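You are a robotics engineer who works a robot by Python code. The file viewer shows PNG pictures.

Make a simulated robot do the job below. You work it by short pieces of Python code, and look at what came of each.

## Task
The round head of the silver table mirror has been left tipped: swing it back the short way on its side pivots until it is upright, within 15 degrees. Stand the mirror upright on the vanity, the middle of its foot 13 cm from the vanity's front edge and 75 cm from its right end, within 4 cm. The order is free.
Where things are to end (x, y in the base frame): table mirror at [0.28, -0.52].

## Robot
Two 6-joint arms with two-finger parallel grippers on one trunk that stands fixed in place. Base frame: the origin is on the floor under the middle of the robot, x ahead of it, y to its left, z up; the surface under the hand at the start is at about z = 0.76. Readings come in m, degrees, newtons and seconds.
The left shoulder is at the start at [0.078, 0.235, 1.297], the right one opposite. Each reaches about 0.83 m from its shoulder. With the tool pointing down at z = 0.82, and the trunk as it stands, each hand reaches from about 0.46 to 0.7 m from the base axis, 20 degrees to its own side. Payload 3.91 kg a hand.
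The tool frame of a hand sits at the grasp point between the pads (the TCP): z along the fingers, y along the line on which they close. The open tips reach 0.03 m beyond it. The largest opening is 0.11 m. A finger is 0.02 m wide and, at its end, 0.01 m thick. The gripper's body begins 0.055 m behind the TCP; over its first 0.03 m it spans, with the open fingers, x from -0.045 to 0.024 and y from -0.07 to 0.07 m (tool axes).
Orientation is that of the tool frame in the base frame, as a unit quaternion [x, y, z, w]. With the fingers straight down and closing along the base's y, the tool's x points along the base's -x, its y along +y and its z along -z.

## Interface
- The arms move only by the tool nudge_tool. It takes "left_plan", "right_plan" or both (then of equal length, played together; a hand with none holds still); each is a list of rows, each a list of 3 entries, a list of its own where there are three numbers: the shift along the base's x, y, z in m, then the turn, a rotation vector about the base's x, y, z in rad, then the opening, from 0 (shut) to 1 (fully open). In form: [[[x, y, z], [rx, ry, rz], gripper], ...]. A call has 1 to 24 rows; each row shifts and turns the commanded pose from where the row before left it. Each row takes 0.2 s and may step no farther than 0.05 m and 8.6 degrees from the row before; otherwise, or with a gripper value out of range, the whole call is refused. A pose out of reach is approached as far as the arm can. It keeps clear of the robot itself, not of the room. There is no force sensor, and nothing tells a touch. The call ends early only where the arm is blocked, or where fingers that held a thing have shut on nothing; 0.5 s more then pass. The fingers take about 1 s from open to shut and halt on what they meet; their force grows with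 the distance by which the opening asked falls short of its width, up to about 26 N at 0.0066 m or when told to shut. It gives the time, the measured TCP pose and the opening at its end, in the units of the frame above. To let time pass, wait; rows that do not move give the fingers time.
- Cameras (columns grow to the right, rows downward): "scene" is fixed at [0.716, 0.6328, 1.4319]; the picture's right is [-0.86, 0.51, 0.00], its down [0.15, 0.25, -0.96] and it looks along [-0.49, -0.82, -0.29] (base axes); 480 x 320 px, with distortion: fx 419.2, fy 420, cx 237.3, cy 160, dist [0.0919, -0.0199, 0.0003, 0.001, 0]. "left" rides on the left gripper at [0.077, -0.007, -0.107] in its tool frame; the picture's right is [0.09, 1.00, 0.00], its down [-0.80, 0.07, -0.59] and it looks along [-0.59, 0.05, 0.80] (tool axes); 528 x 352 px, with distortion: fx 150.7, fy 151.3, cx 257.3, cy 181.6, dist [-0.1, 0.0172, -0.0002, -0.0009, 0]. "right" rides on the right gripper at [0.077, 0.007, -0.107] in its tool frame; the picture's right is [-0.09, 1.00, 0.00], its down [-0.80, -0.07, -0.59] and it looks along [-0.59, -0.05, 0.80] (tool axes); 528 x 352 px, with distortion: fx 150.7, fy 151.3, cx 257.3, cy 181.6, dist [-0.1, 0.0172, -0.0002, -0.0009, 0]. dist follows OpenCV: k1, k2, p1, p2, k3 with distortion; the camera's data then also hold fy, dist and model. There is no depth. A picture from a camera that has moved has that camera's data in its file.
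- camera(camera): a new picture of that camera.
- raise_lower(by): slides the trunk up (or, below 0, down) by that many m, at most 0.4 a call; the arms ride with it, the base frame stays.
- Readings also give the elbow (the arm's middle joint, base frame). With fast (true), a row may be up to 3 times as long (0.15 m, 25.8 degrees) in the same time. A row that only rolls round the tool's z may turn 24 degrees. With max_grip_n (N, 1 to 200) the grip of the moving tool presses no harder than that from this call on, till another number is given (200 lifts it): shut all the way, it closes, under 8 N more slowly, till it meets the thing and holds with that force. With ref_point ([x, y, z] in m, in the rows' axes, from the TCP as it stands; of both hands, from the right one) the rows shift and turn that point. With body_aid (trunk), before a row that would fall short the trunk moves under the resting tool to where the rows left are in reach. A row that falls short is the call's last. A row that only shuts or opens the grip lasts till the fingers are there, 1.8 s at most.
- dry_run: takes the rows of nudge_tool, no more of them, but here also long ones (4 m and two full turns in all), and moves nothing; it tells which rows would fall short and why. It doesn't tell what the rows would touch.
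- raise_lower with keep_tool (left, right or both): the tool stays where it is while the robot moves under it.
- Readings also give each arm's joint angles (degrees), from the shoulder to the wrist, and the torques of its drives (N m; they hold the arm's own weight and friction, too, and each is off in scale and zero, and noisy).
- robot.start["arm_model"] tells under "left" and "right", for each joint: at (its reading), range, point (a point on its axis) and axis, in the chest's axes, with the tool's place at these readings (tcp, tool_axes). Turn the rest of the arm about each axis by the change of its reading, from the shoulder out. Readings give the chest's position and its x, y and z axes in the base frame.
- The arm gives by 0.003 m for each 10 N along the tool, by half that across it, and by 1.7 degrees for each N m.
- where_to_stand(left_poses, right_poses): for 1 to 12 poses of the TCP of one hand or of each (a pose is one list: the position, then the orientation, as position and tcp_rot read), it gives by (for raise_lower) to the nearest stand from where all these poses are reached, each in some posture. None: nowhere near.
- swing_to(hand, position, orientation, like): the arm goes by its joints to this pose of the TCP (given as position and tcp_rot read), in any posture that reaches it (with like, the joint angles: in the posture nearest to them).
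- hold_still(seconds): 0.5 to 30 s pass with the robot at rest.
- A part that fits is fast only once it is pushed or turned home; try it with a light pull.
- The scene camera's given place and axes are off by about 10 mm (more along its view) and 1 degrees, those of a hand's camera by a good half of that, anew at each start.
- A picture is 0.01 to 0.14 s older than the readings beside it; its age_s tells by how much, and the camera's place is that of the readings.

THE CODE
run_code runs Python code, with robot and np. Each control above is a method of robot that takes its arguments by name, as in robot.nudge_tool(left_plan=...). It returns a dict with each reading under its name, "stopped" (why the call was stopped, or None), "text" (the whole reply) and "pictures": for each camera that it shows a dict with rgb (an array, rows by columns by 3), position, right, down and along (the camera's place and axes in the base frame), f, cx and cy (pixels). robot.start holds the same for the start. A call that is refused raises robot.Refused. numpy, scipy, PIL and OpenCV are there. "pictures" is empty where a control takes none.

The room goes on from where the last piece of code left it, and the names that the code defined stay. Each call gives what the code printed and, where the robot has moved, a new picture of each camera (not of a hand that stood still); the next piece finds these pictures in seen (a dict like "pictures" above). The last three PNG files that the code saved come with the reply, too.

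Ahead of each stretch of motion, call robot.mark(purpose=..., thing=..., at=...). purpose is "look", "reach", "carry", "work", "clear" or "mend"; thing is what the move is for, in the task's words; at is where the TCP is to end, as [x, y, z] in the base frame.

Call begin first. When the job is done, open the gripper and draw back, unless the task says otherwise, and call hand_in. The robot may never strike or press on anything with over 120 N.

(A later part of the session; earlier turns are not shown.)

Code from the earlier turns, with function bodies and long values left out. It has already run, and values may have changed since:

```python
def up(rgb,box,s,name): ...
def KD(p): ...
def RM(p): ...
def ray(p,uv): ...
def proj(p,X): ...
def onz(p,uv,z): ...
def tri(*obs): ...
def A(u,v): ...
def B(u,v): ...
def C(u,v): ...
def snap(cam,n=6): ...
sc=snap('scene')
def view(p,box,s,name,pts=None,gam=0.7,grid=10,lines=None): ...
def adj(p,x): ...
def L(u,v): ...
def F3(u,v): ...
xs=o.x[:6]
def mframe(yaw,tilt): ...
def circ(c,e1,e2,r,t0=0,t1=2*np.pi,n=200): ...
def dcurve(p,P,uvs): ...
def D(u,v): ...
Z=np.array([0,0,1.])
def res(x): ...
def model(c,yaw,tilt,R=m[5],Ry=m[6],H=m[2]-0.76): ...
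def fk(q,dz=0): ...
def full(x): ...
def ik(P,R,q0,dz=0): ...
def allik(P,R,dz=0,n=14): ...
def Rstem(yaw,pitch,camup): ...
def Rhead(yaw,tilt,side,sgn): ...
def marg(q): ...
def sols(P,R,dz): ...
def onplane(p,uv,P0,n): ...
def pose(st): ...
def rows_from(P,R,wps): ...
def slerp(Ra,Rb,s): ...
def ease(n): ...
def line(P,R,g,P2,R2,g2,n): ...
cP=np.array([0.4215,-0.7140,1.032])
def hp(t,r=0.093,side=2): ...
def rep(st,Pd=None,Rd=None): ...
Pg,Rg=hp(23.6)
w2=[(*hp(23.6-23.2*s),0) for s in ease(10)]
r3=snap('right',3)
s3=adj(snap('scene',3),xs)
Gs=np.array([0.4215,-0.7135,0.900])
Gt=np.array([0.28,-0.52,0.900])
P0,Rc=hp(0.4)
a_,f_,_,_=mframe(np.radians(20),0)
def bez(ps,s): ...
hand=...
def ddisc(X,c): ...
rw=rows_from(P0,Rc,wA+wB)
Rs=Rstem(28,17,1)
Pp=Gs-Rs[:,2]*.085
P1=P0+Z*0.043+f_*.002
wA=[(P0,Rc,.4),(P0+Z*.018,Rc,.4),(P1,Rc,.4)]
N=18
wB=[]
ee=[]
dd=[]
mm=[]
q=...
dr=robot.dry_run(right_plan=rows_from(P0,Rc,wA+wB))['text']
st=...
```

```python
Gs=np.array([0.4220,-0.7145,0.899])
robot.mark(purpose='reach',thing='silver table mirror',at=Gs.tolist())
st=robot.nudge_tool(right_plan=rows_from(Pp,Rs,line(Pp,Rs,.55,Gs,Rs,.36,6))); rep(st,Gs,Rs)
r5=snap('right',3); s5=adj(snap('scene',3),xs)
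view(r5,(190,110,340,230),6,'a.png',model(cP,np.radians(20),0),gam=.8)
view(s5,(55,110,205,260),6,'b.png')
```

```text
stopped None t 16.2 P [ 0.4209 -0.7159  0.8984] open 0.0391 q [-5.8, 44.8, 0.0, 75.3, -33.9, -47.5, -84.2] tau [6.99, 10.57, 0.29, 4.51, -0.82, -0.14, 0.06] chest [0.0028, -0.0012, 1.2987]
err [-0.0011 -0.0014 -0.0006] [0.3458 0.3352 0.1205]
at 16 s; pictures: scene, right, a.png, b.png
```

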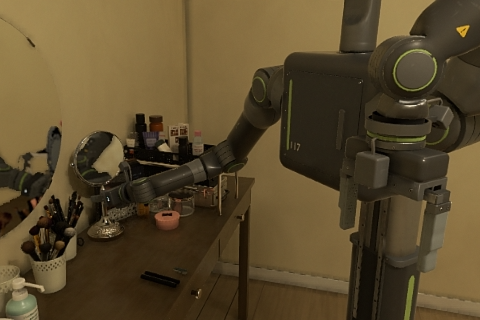

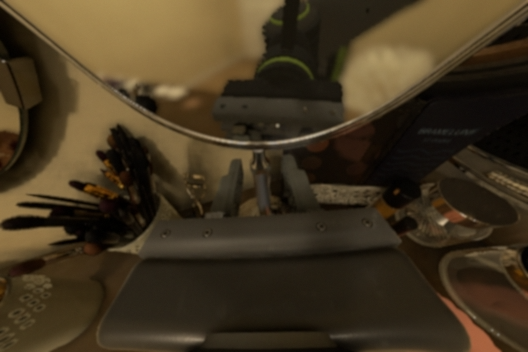

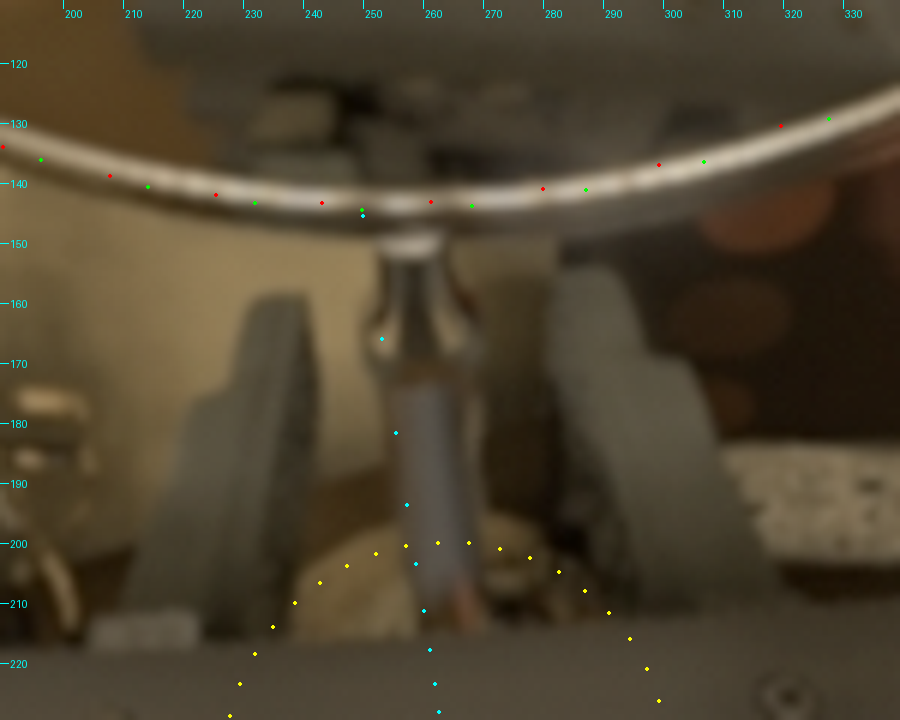

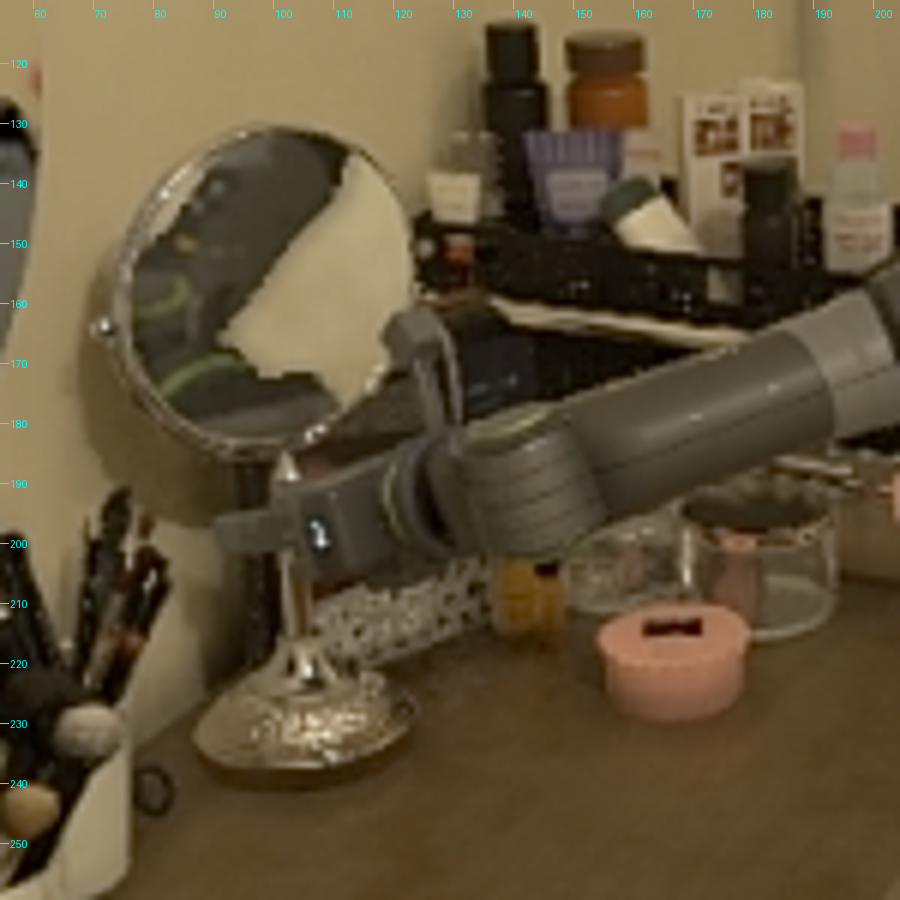

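```python
Gs2=Gs-Rs[:,1]*.001
st=robot.nudge_tool(right_plan=rows_from(Gs,Rs,[(Gs2,Rs,0)]+[(Gs2,Rs,0)]),max_grip_n=200); rep(st,Gs2,Rs)
Pgrip,Rgrip=pose(st)
Gt=np.array([0.28,-0.52,Gs[2]])+(Gs2-np.array([0.4215,-0.714,Gs2[2]]))
dirv=(Gt-Gs2)/np.linalg.norm(Gt-Gs2)
if 0.006<st['right_opening']<0.02:
    robot.mark(purpose='carry',thing='silver table mirror',at=Gt.tolist())
    PL=Gs2+Z*.028+dirv*.012
    st=robot.nudge_tool(right_plan=rows_from(Gs2,Rs,[(Gs2+Z*.005,Rs,0),(Gs2+Z*.014+dirv*.002,Rs,0),(Gs2+Z*.023+dirv*.006,Rs,0),(PL,Rs,0)])); rep(st,PL,Rs)
    r6=snap('right',3); s6=adj(snap('scene',3),xs)
    cN=cP+pose(st)[0]-Pgrip
    view(r6,(190,110,340,230),6,'a.png',model(cN,np.radians(20),0),gam=.8)
    view(s6,(55,110,205,260),6,'b.png',model(cN,np.radians(20),0))
```

```text
stopped None t 17.5 P [ 0.4218 -0.7143  0.8986] open 0.0142 q [-5.6, 44.7, 0.0, 75.2, -33.8, -47.5, -84.3] tau [7.76, 10.4, 0.59, 3.69, -0.8, -0.11, 0.1] chest [0.0026, -0.001, 1.2988]
err [-0.0011 -0.0003 -0.0004] [0.3666 0.3231 0.2581]
stopped None t 19.3 P [ 0.4153 -0.7056  0.9267] open 0.0142 q [-8.9, 47.7, 0.0, 83.6, -29.2, -52.8, -86.5] tau [10.36, 12.73, 0.38, 6.28, -2.49, -0.38, 0.04] chest [0.0032, -0.0021, 1.297]
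err [-0.0005 -0.0013 -0.0003] [0.4563 0.1614 0.2725]
at 19 s; pictures: scene, right, a.png, b.png
```

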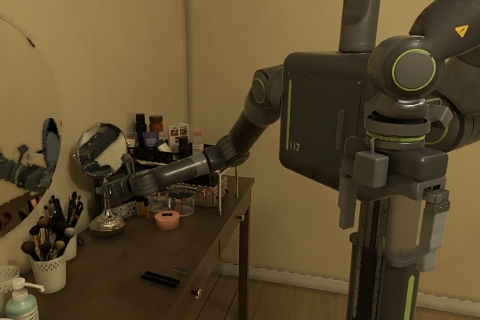

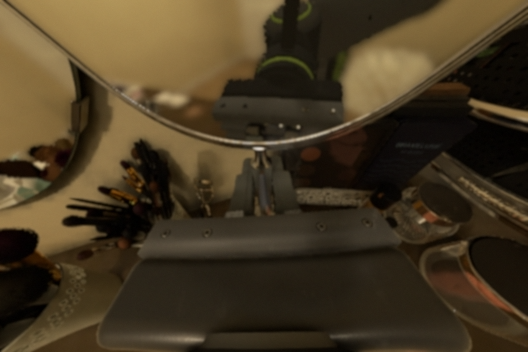

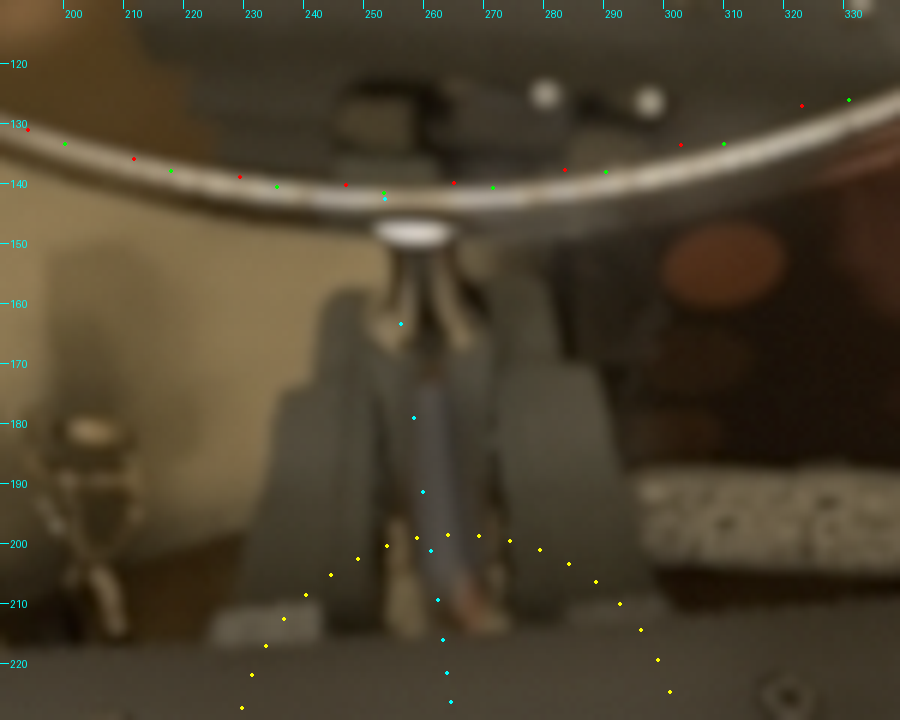

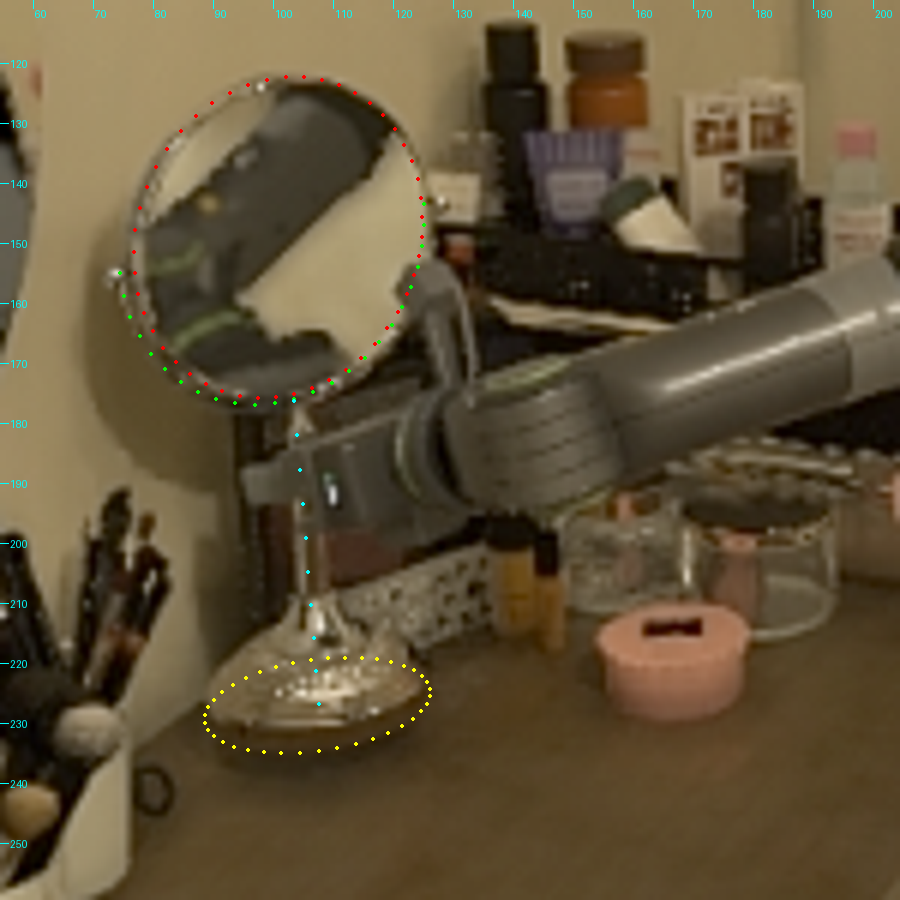

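```python
Ge=Gt-Z*.0015
wC=[(bez([PL,PL+dirv*.05+Z*.018,Gt+Z*.05,Gt+Z*.010],s),Rs,0) for s in ease(15)]+[(Gt+Z*.005,Rs,0),(Gt+Z*.0015,Rs,0),(Ge,Rs,0)]
rw=rows_from(PL,Rs,wC)
dr=robot.dry_run(right_plan=rw)['text'];print(dr)
if 'every row' in dr:
    robot.mark(purpose='carry',thing='silver table mirror',at=Ge.tolist())
    st=robot.nudge_tool(right_plan=rw); rep(st,Ge,Rs)
    r7=snap('right',3); s7=adj(snap('scene',3),xs)
    cN=np.array([.28,-.52,1.032])
    view(r7,(190,110,340,230),6,'a.png',model(cN,np.radians(20),0),gam=.8)
    view(s7,(100,110,280,280),6,'b.png',model(cN,np.radians(20),0))
```

```text
every row is in reach
stopped None t 23.2 P [ 0.2811 -0.5202  0.899 ] open 0.0142 q [-31.0, 22.6, 0.0, 113.7, -53.0, -62.0, -89.8] tau [-2.22, 4.87, 0.45, 7.45, -1.86, -0.06, 0.04] chest [0.0014, -0.0006, 1.2987]
err [-0.0003 -0.0002  0.0015] [0.4249 0.2878 0.179 ]
at 23 s; pictures: scene, right, a.png, b.png
```

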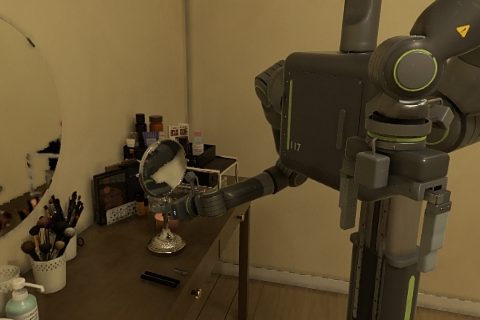

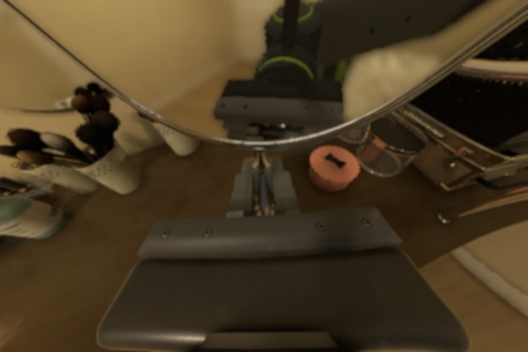

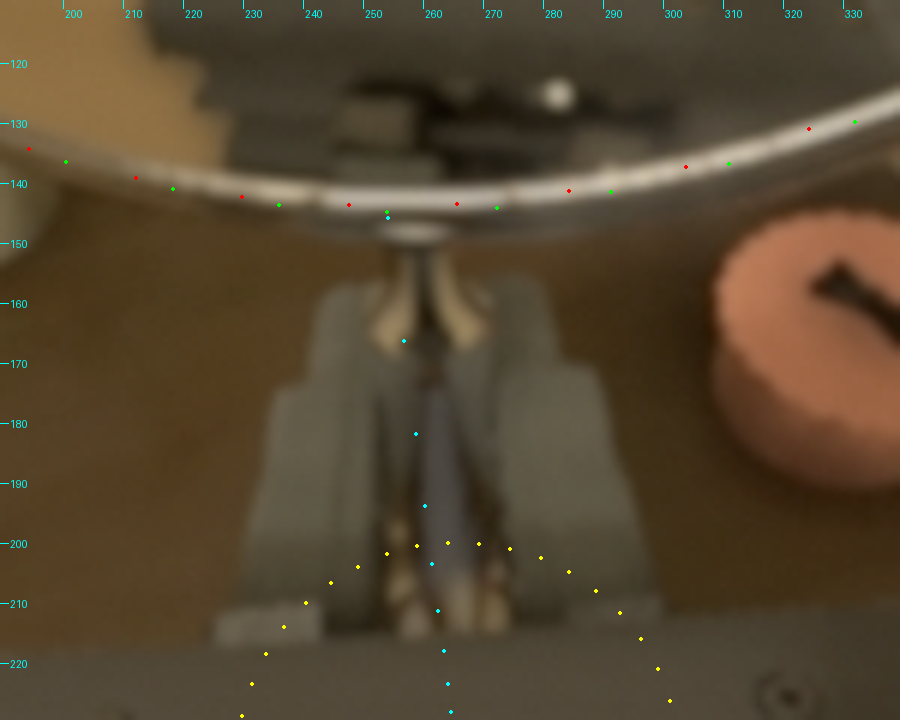

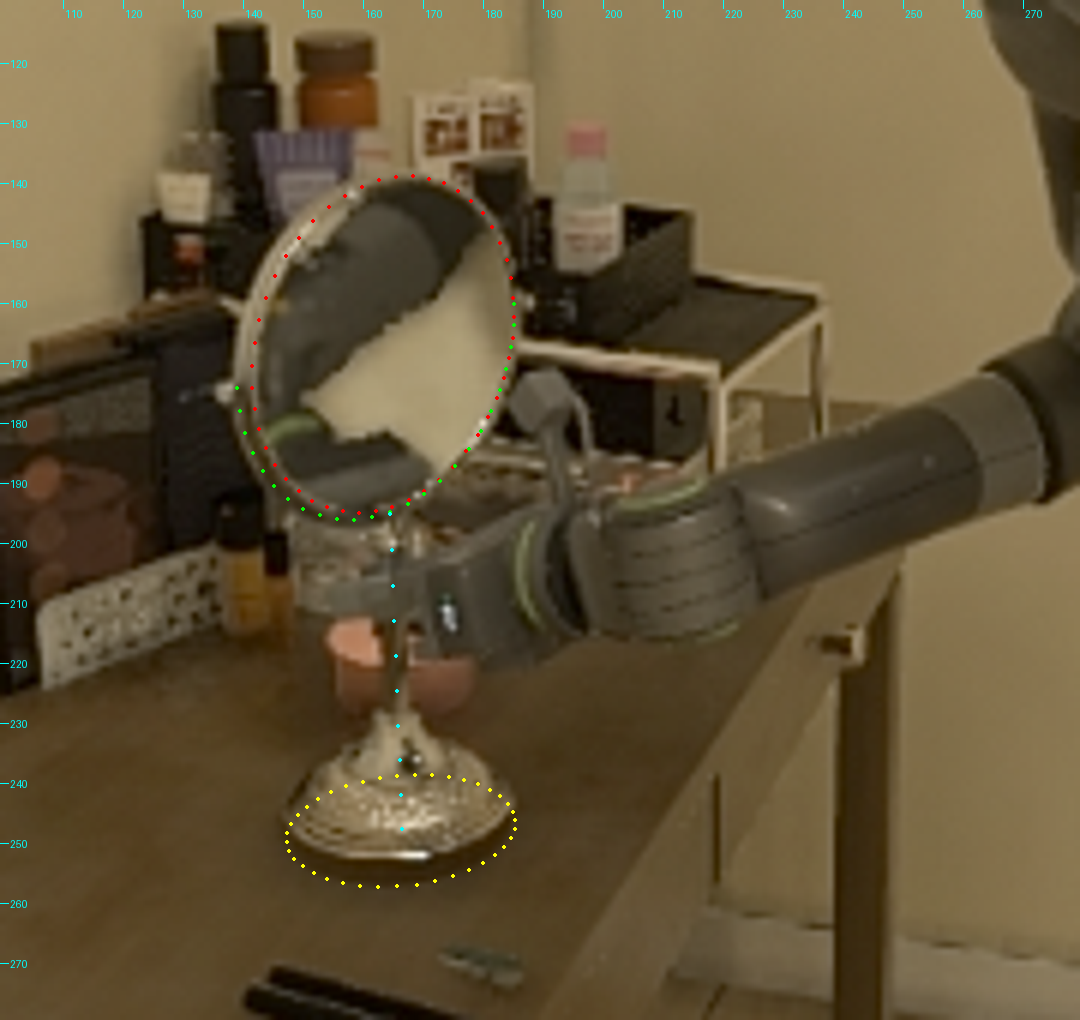

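```python
Go=Ge-Z*.001
Pb=Go-Rs[:,2]*.105+Z*.012
Rb=Rstem(33,17,1)
wD=[(Go,Rs,0),(Go,Rs,.45)]+line(Go,Rs,.45,Pb,Rb,.8,8)
q=np.array(st['right_joint angles'])
for Pq,Rq,g in wD[1:]:
    q,e=ik(Pq,Rq,q); print(q.round(0),round(e,4),round(ddisc(Pq+hand@Rq.T,cN),3),fk(q)[2][3].round(2))
rw=rows_from(Ge,Rs,wD)
dr=robot.dry_run(right_plan=rw)['text'];print(dr)
if 'every row' in dr:
    robot.mark(purpose='clear',thing='silver table mirror',at=Pb.tolist())
    st=robot.nudge_tool(right_plan=rw); rep(st,Pb,Rb)
    r8=snap('right',3); s8=adj(snap('scene',6),xs)
    view(r8,(100,0,430,230),3,'a.png',model(cN,np.radians(20),0),gam=.8,grid=20)
    view(s8,(100,110,280,280),6,'b.png',model(cN,np.radians(20),0))
    both=np.hstack([sc['rgb'][90:320,:270],s8['rgb'][90:320,:270]])
    up((255*(both/255.)**.7).astype(np.uint8),(0,0,540,230),3,'c.png')
```

```text
[-30.  22.   0. 113. -54. -62. -90.] 0.0 0.033 [-0.09 -0.36  1.01]
[-31.  21.   0. 114. -55. -62. -90.] 0.0 0.032 [-0.09 -0.35  1.01]
[-33.  19.   0. 117. -56. -61. -92.] 0.0 0.029 [-0.1  -0.34  1.01]
[-34.  17.   0. 119. -57. -60. -93.] 0.0 0.03 [-0.11 -0.33  1.01]
[-36.  15.   0. 121. -58. -59. -95.] 0.0 0.026 [-0.12 -0.31  1.02]
[-38.  12.   0. 124. -60. -57. -97.] 0.0 0.031 [-0.13 -0.29  1.02]
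[-40.   9.   0. 126. -61. -55. -99.] 0.0 0.038 [-0.14 -0.27  1.02]
[ -41.    6.    0.  128.  -62.  -53. -100.] 0.0 0.047 [-0.15 -0.25  1.02]
[ -43.    4.    0.  129.  -63.  -51. -101.] 0.0 0.054 [-0.15 -0.24  1.03]
every row is in reach
stopped None t 26.7 P [ 0.2326 -0.4314  0.9387] open 0.0883 q [-42.9, 4.7, 0.0, 128.7, -62.8, -51.2, -100.6] tau [-7.21, 1.68, 0.16, 6.78, -0.95, 0.18, 0.09] chest [0.002, 0.001, 1.299]
err [-0.0016 -0.     -0.0005] [ 0.1019  0.3526 -0.1261]
at 27 s; pictures: scene, right, a.png, b.png, c.png
```

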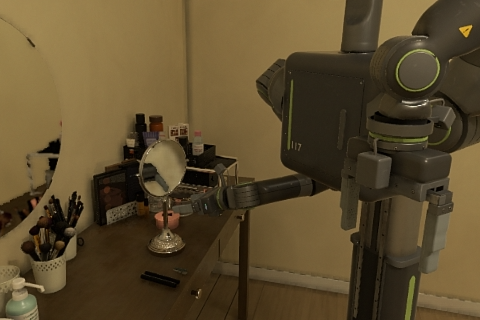

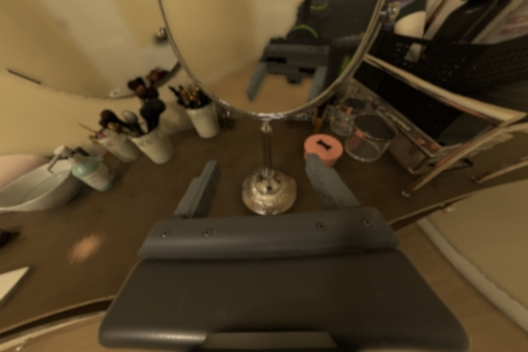

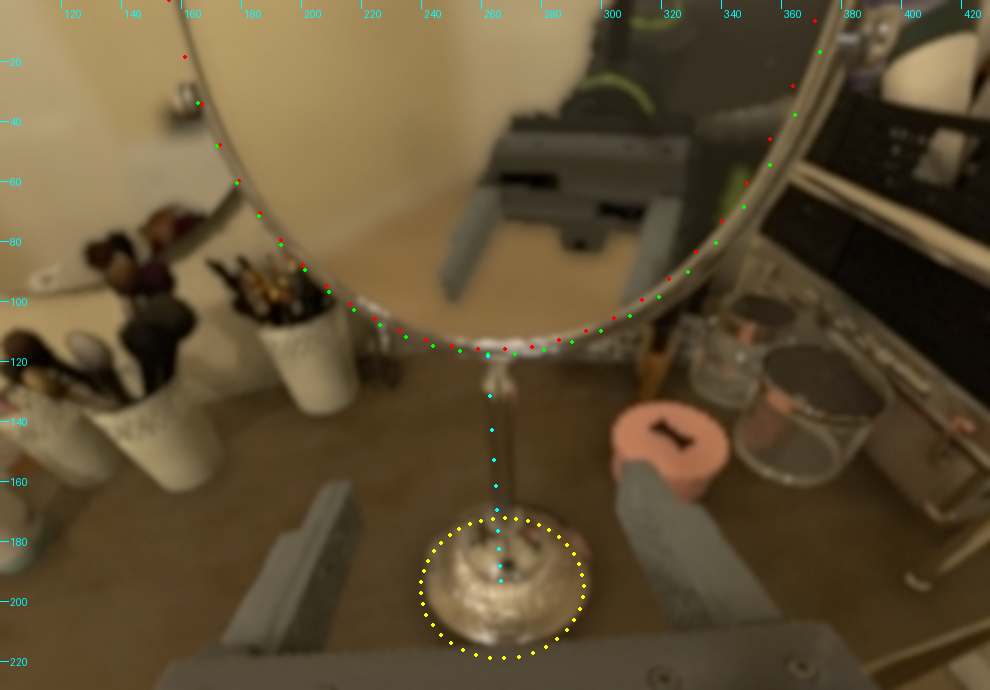

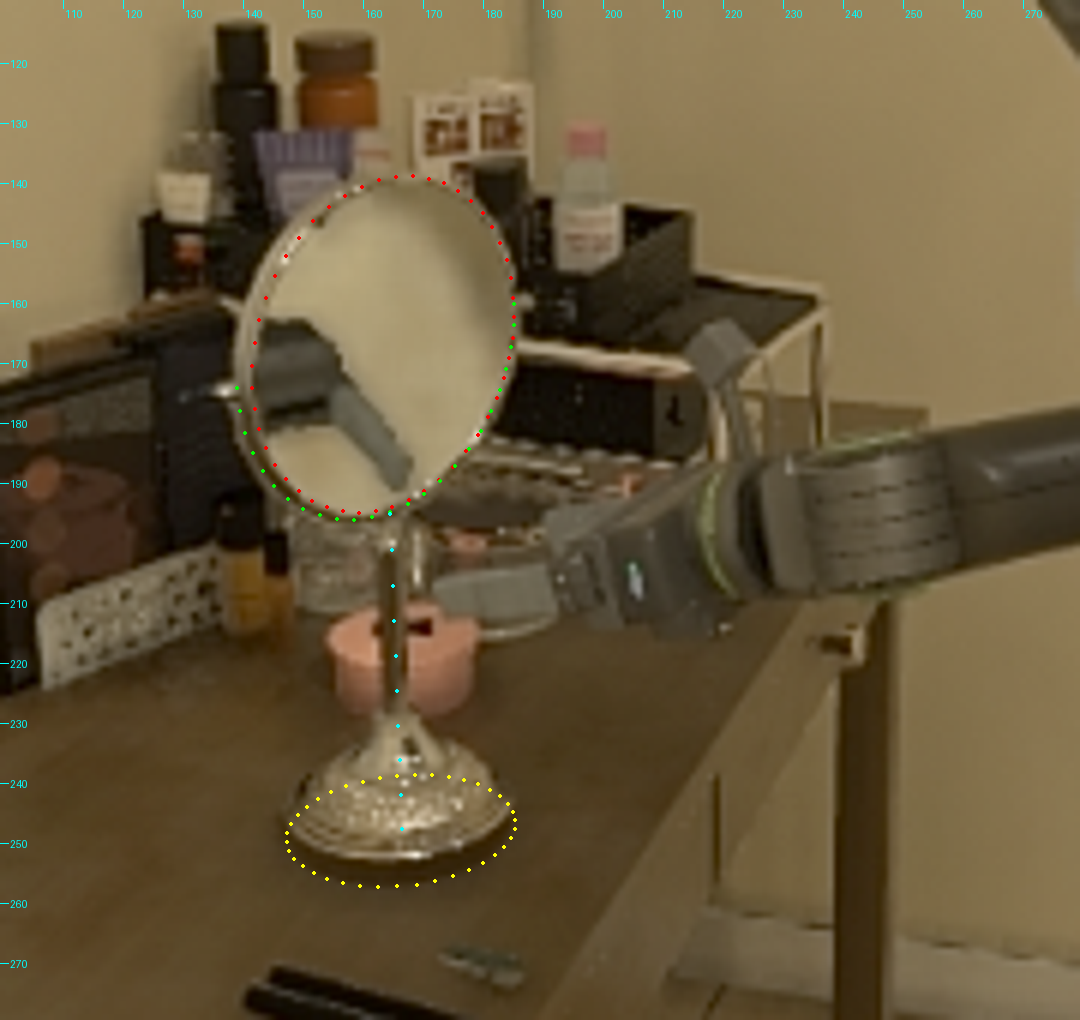

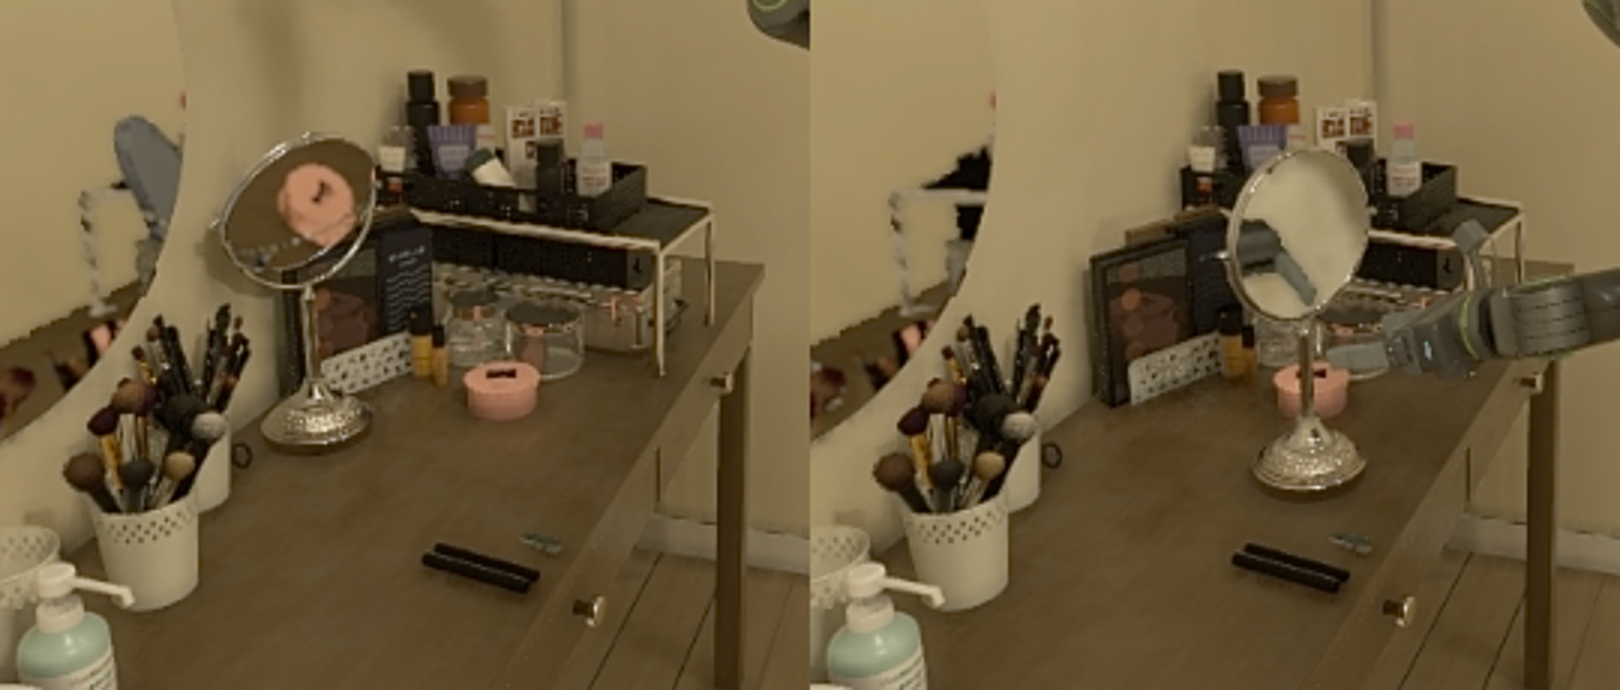

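Request:
hand_in()

```text
Handed in.
```

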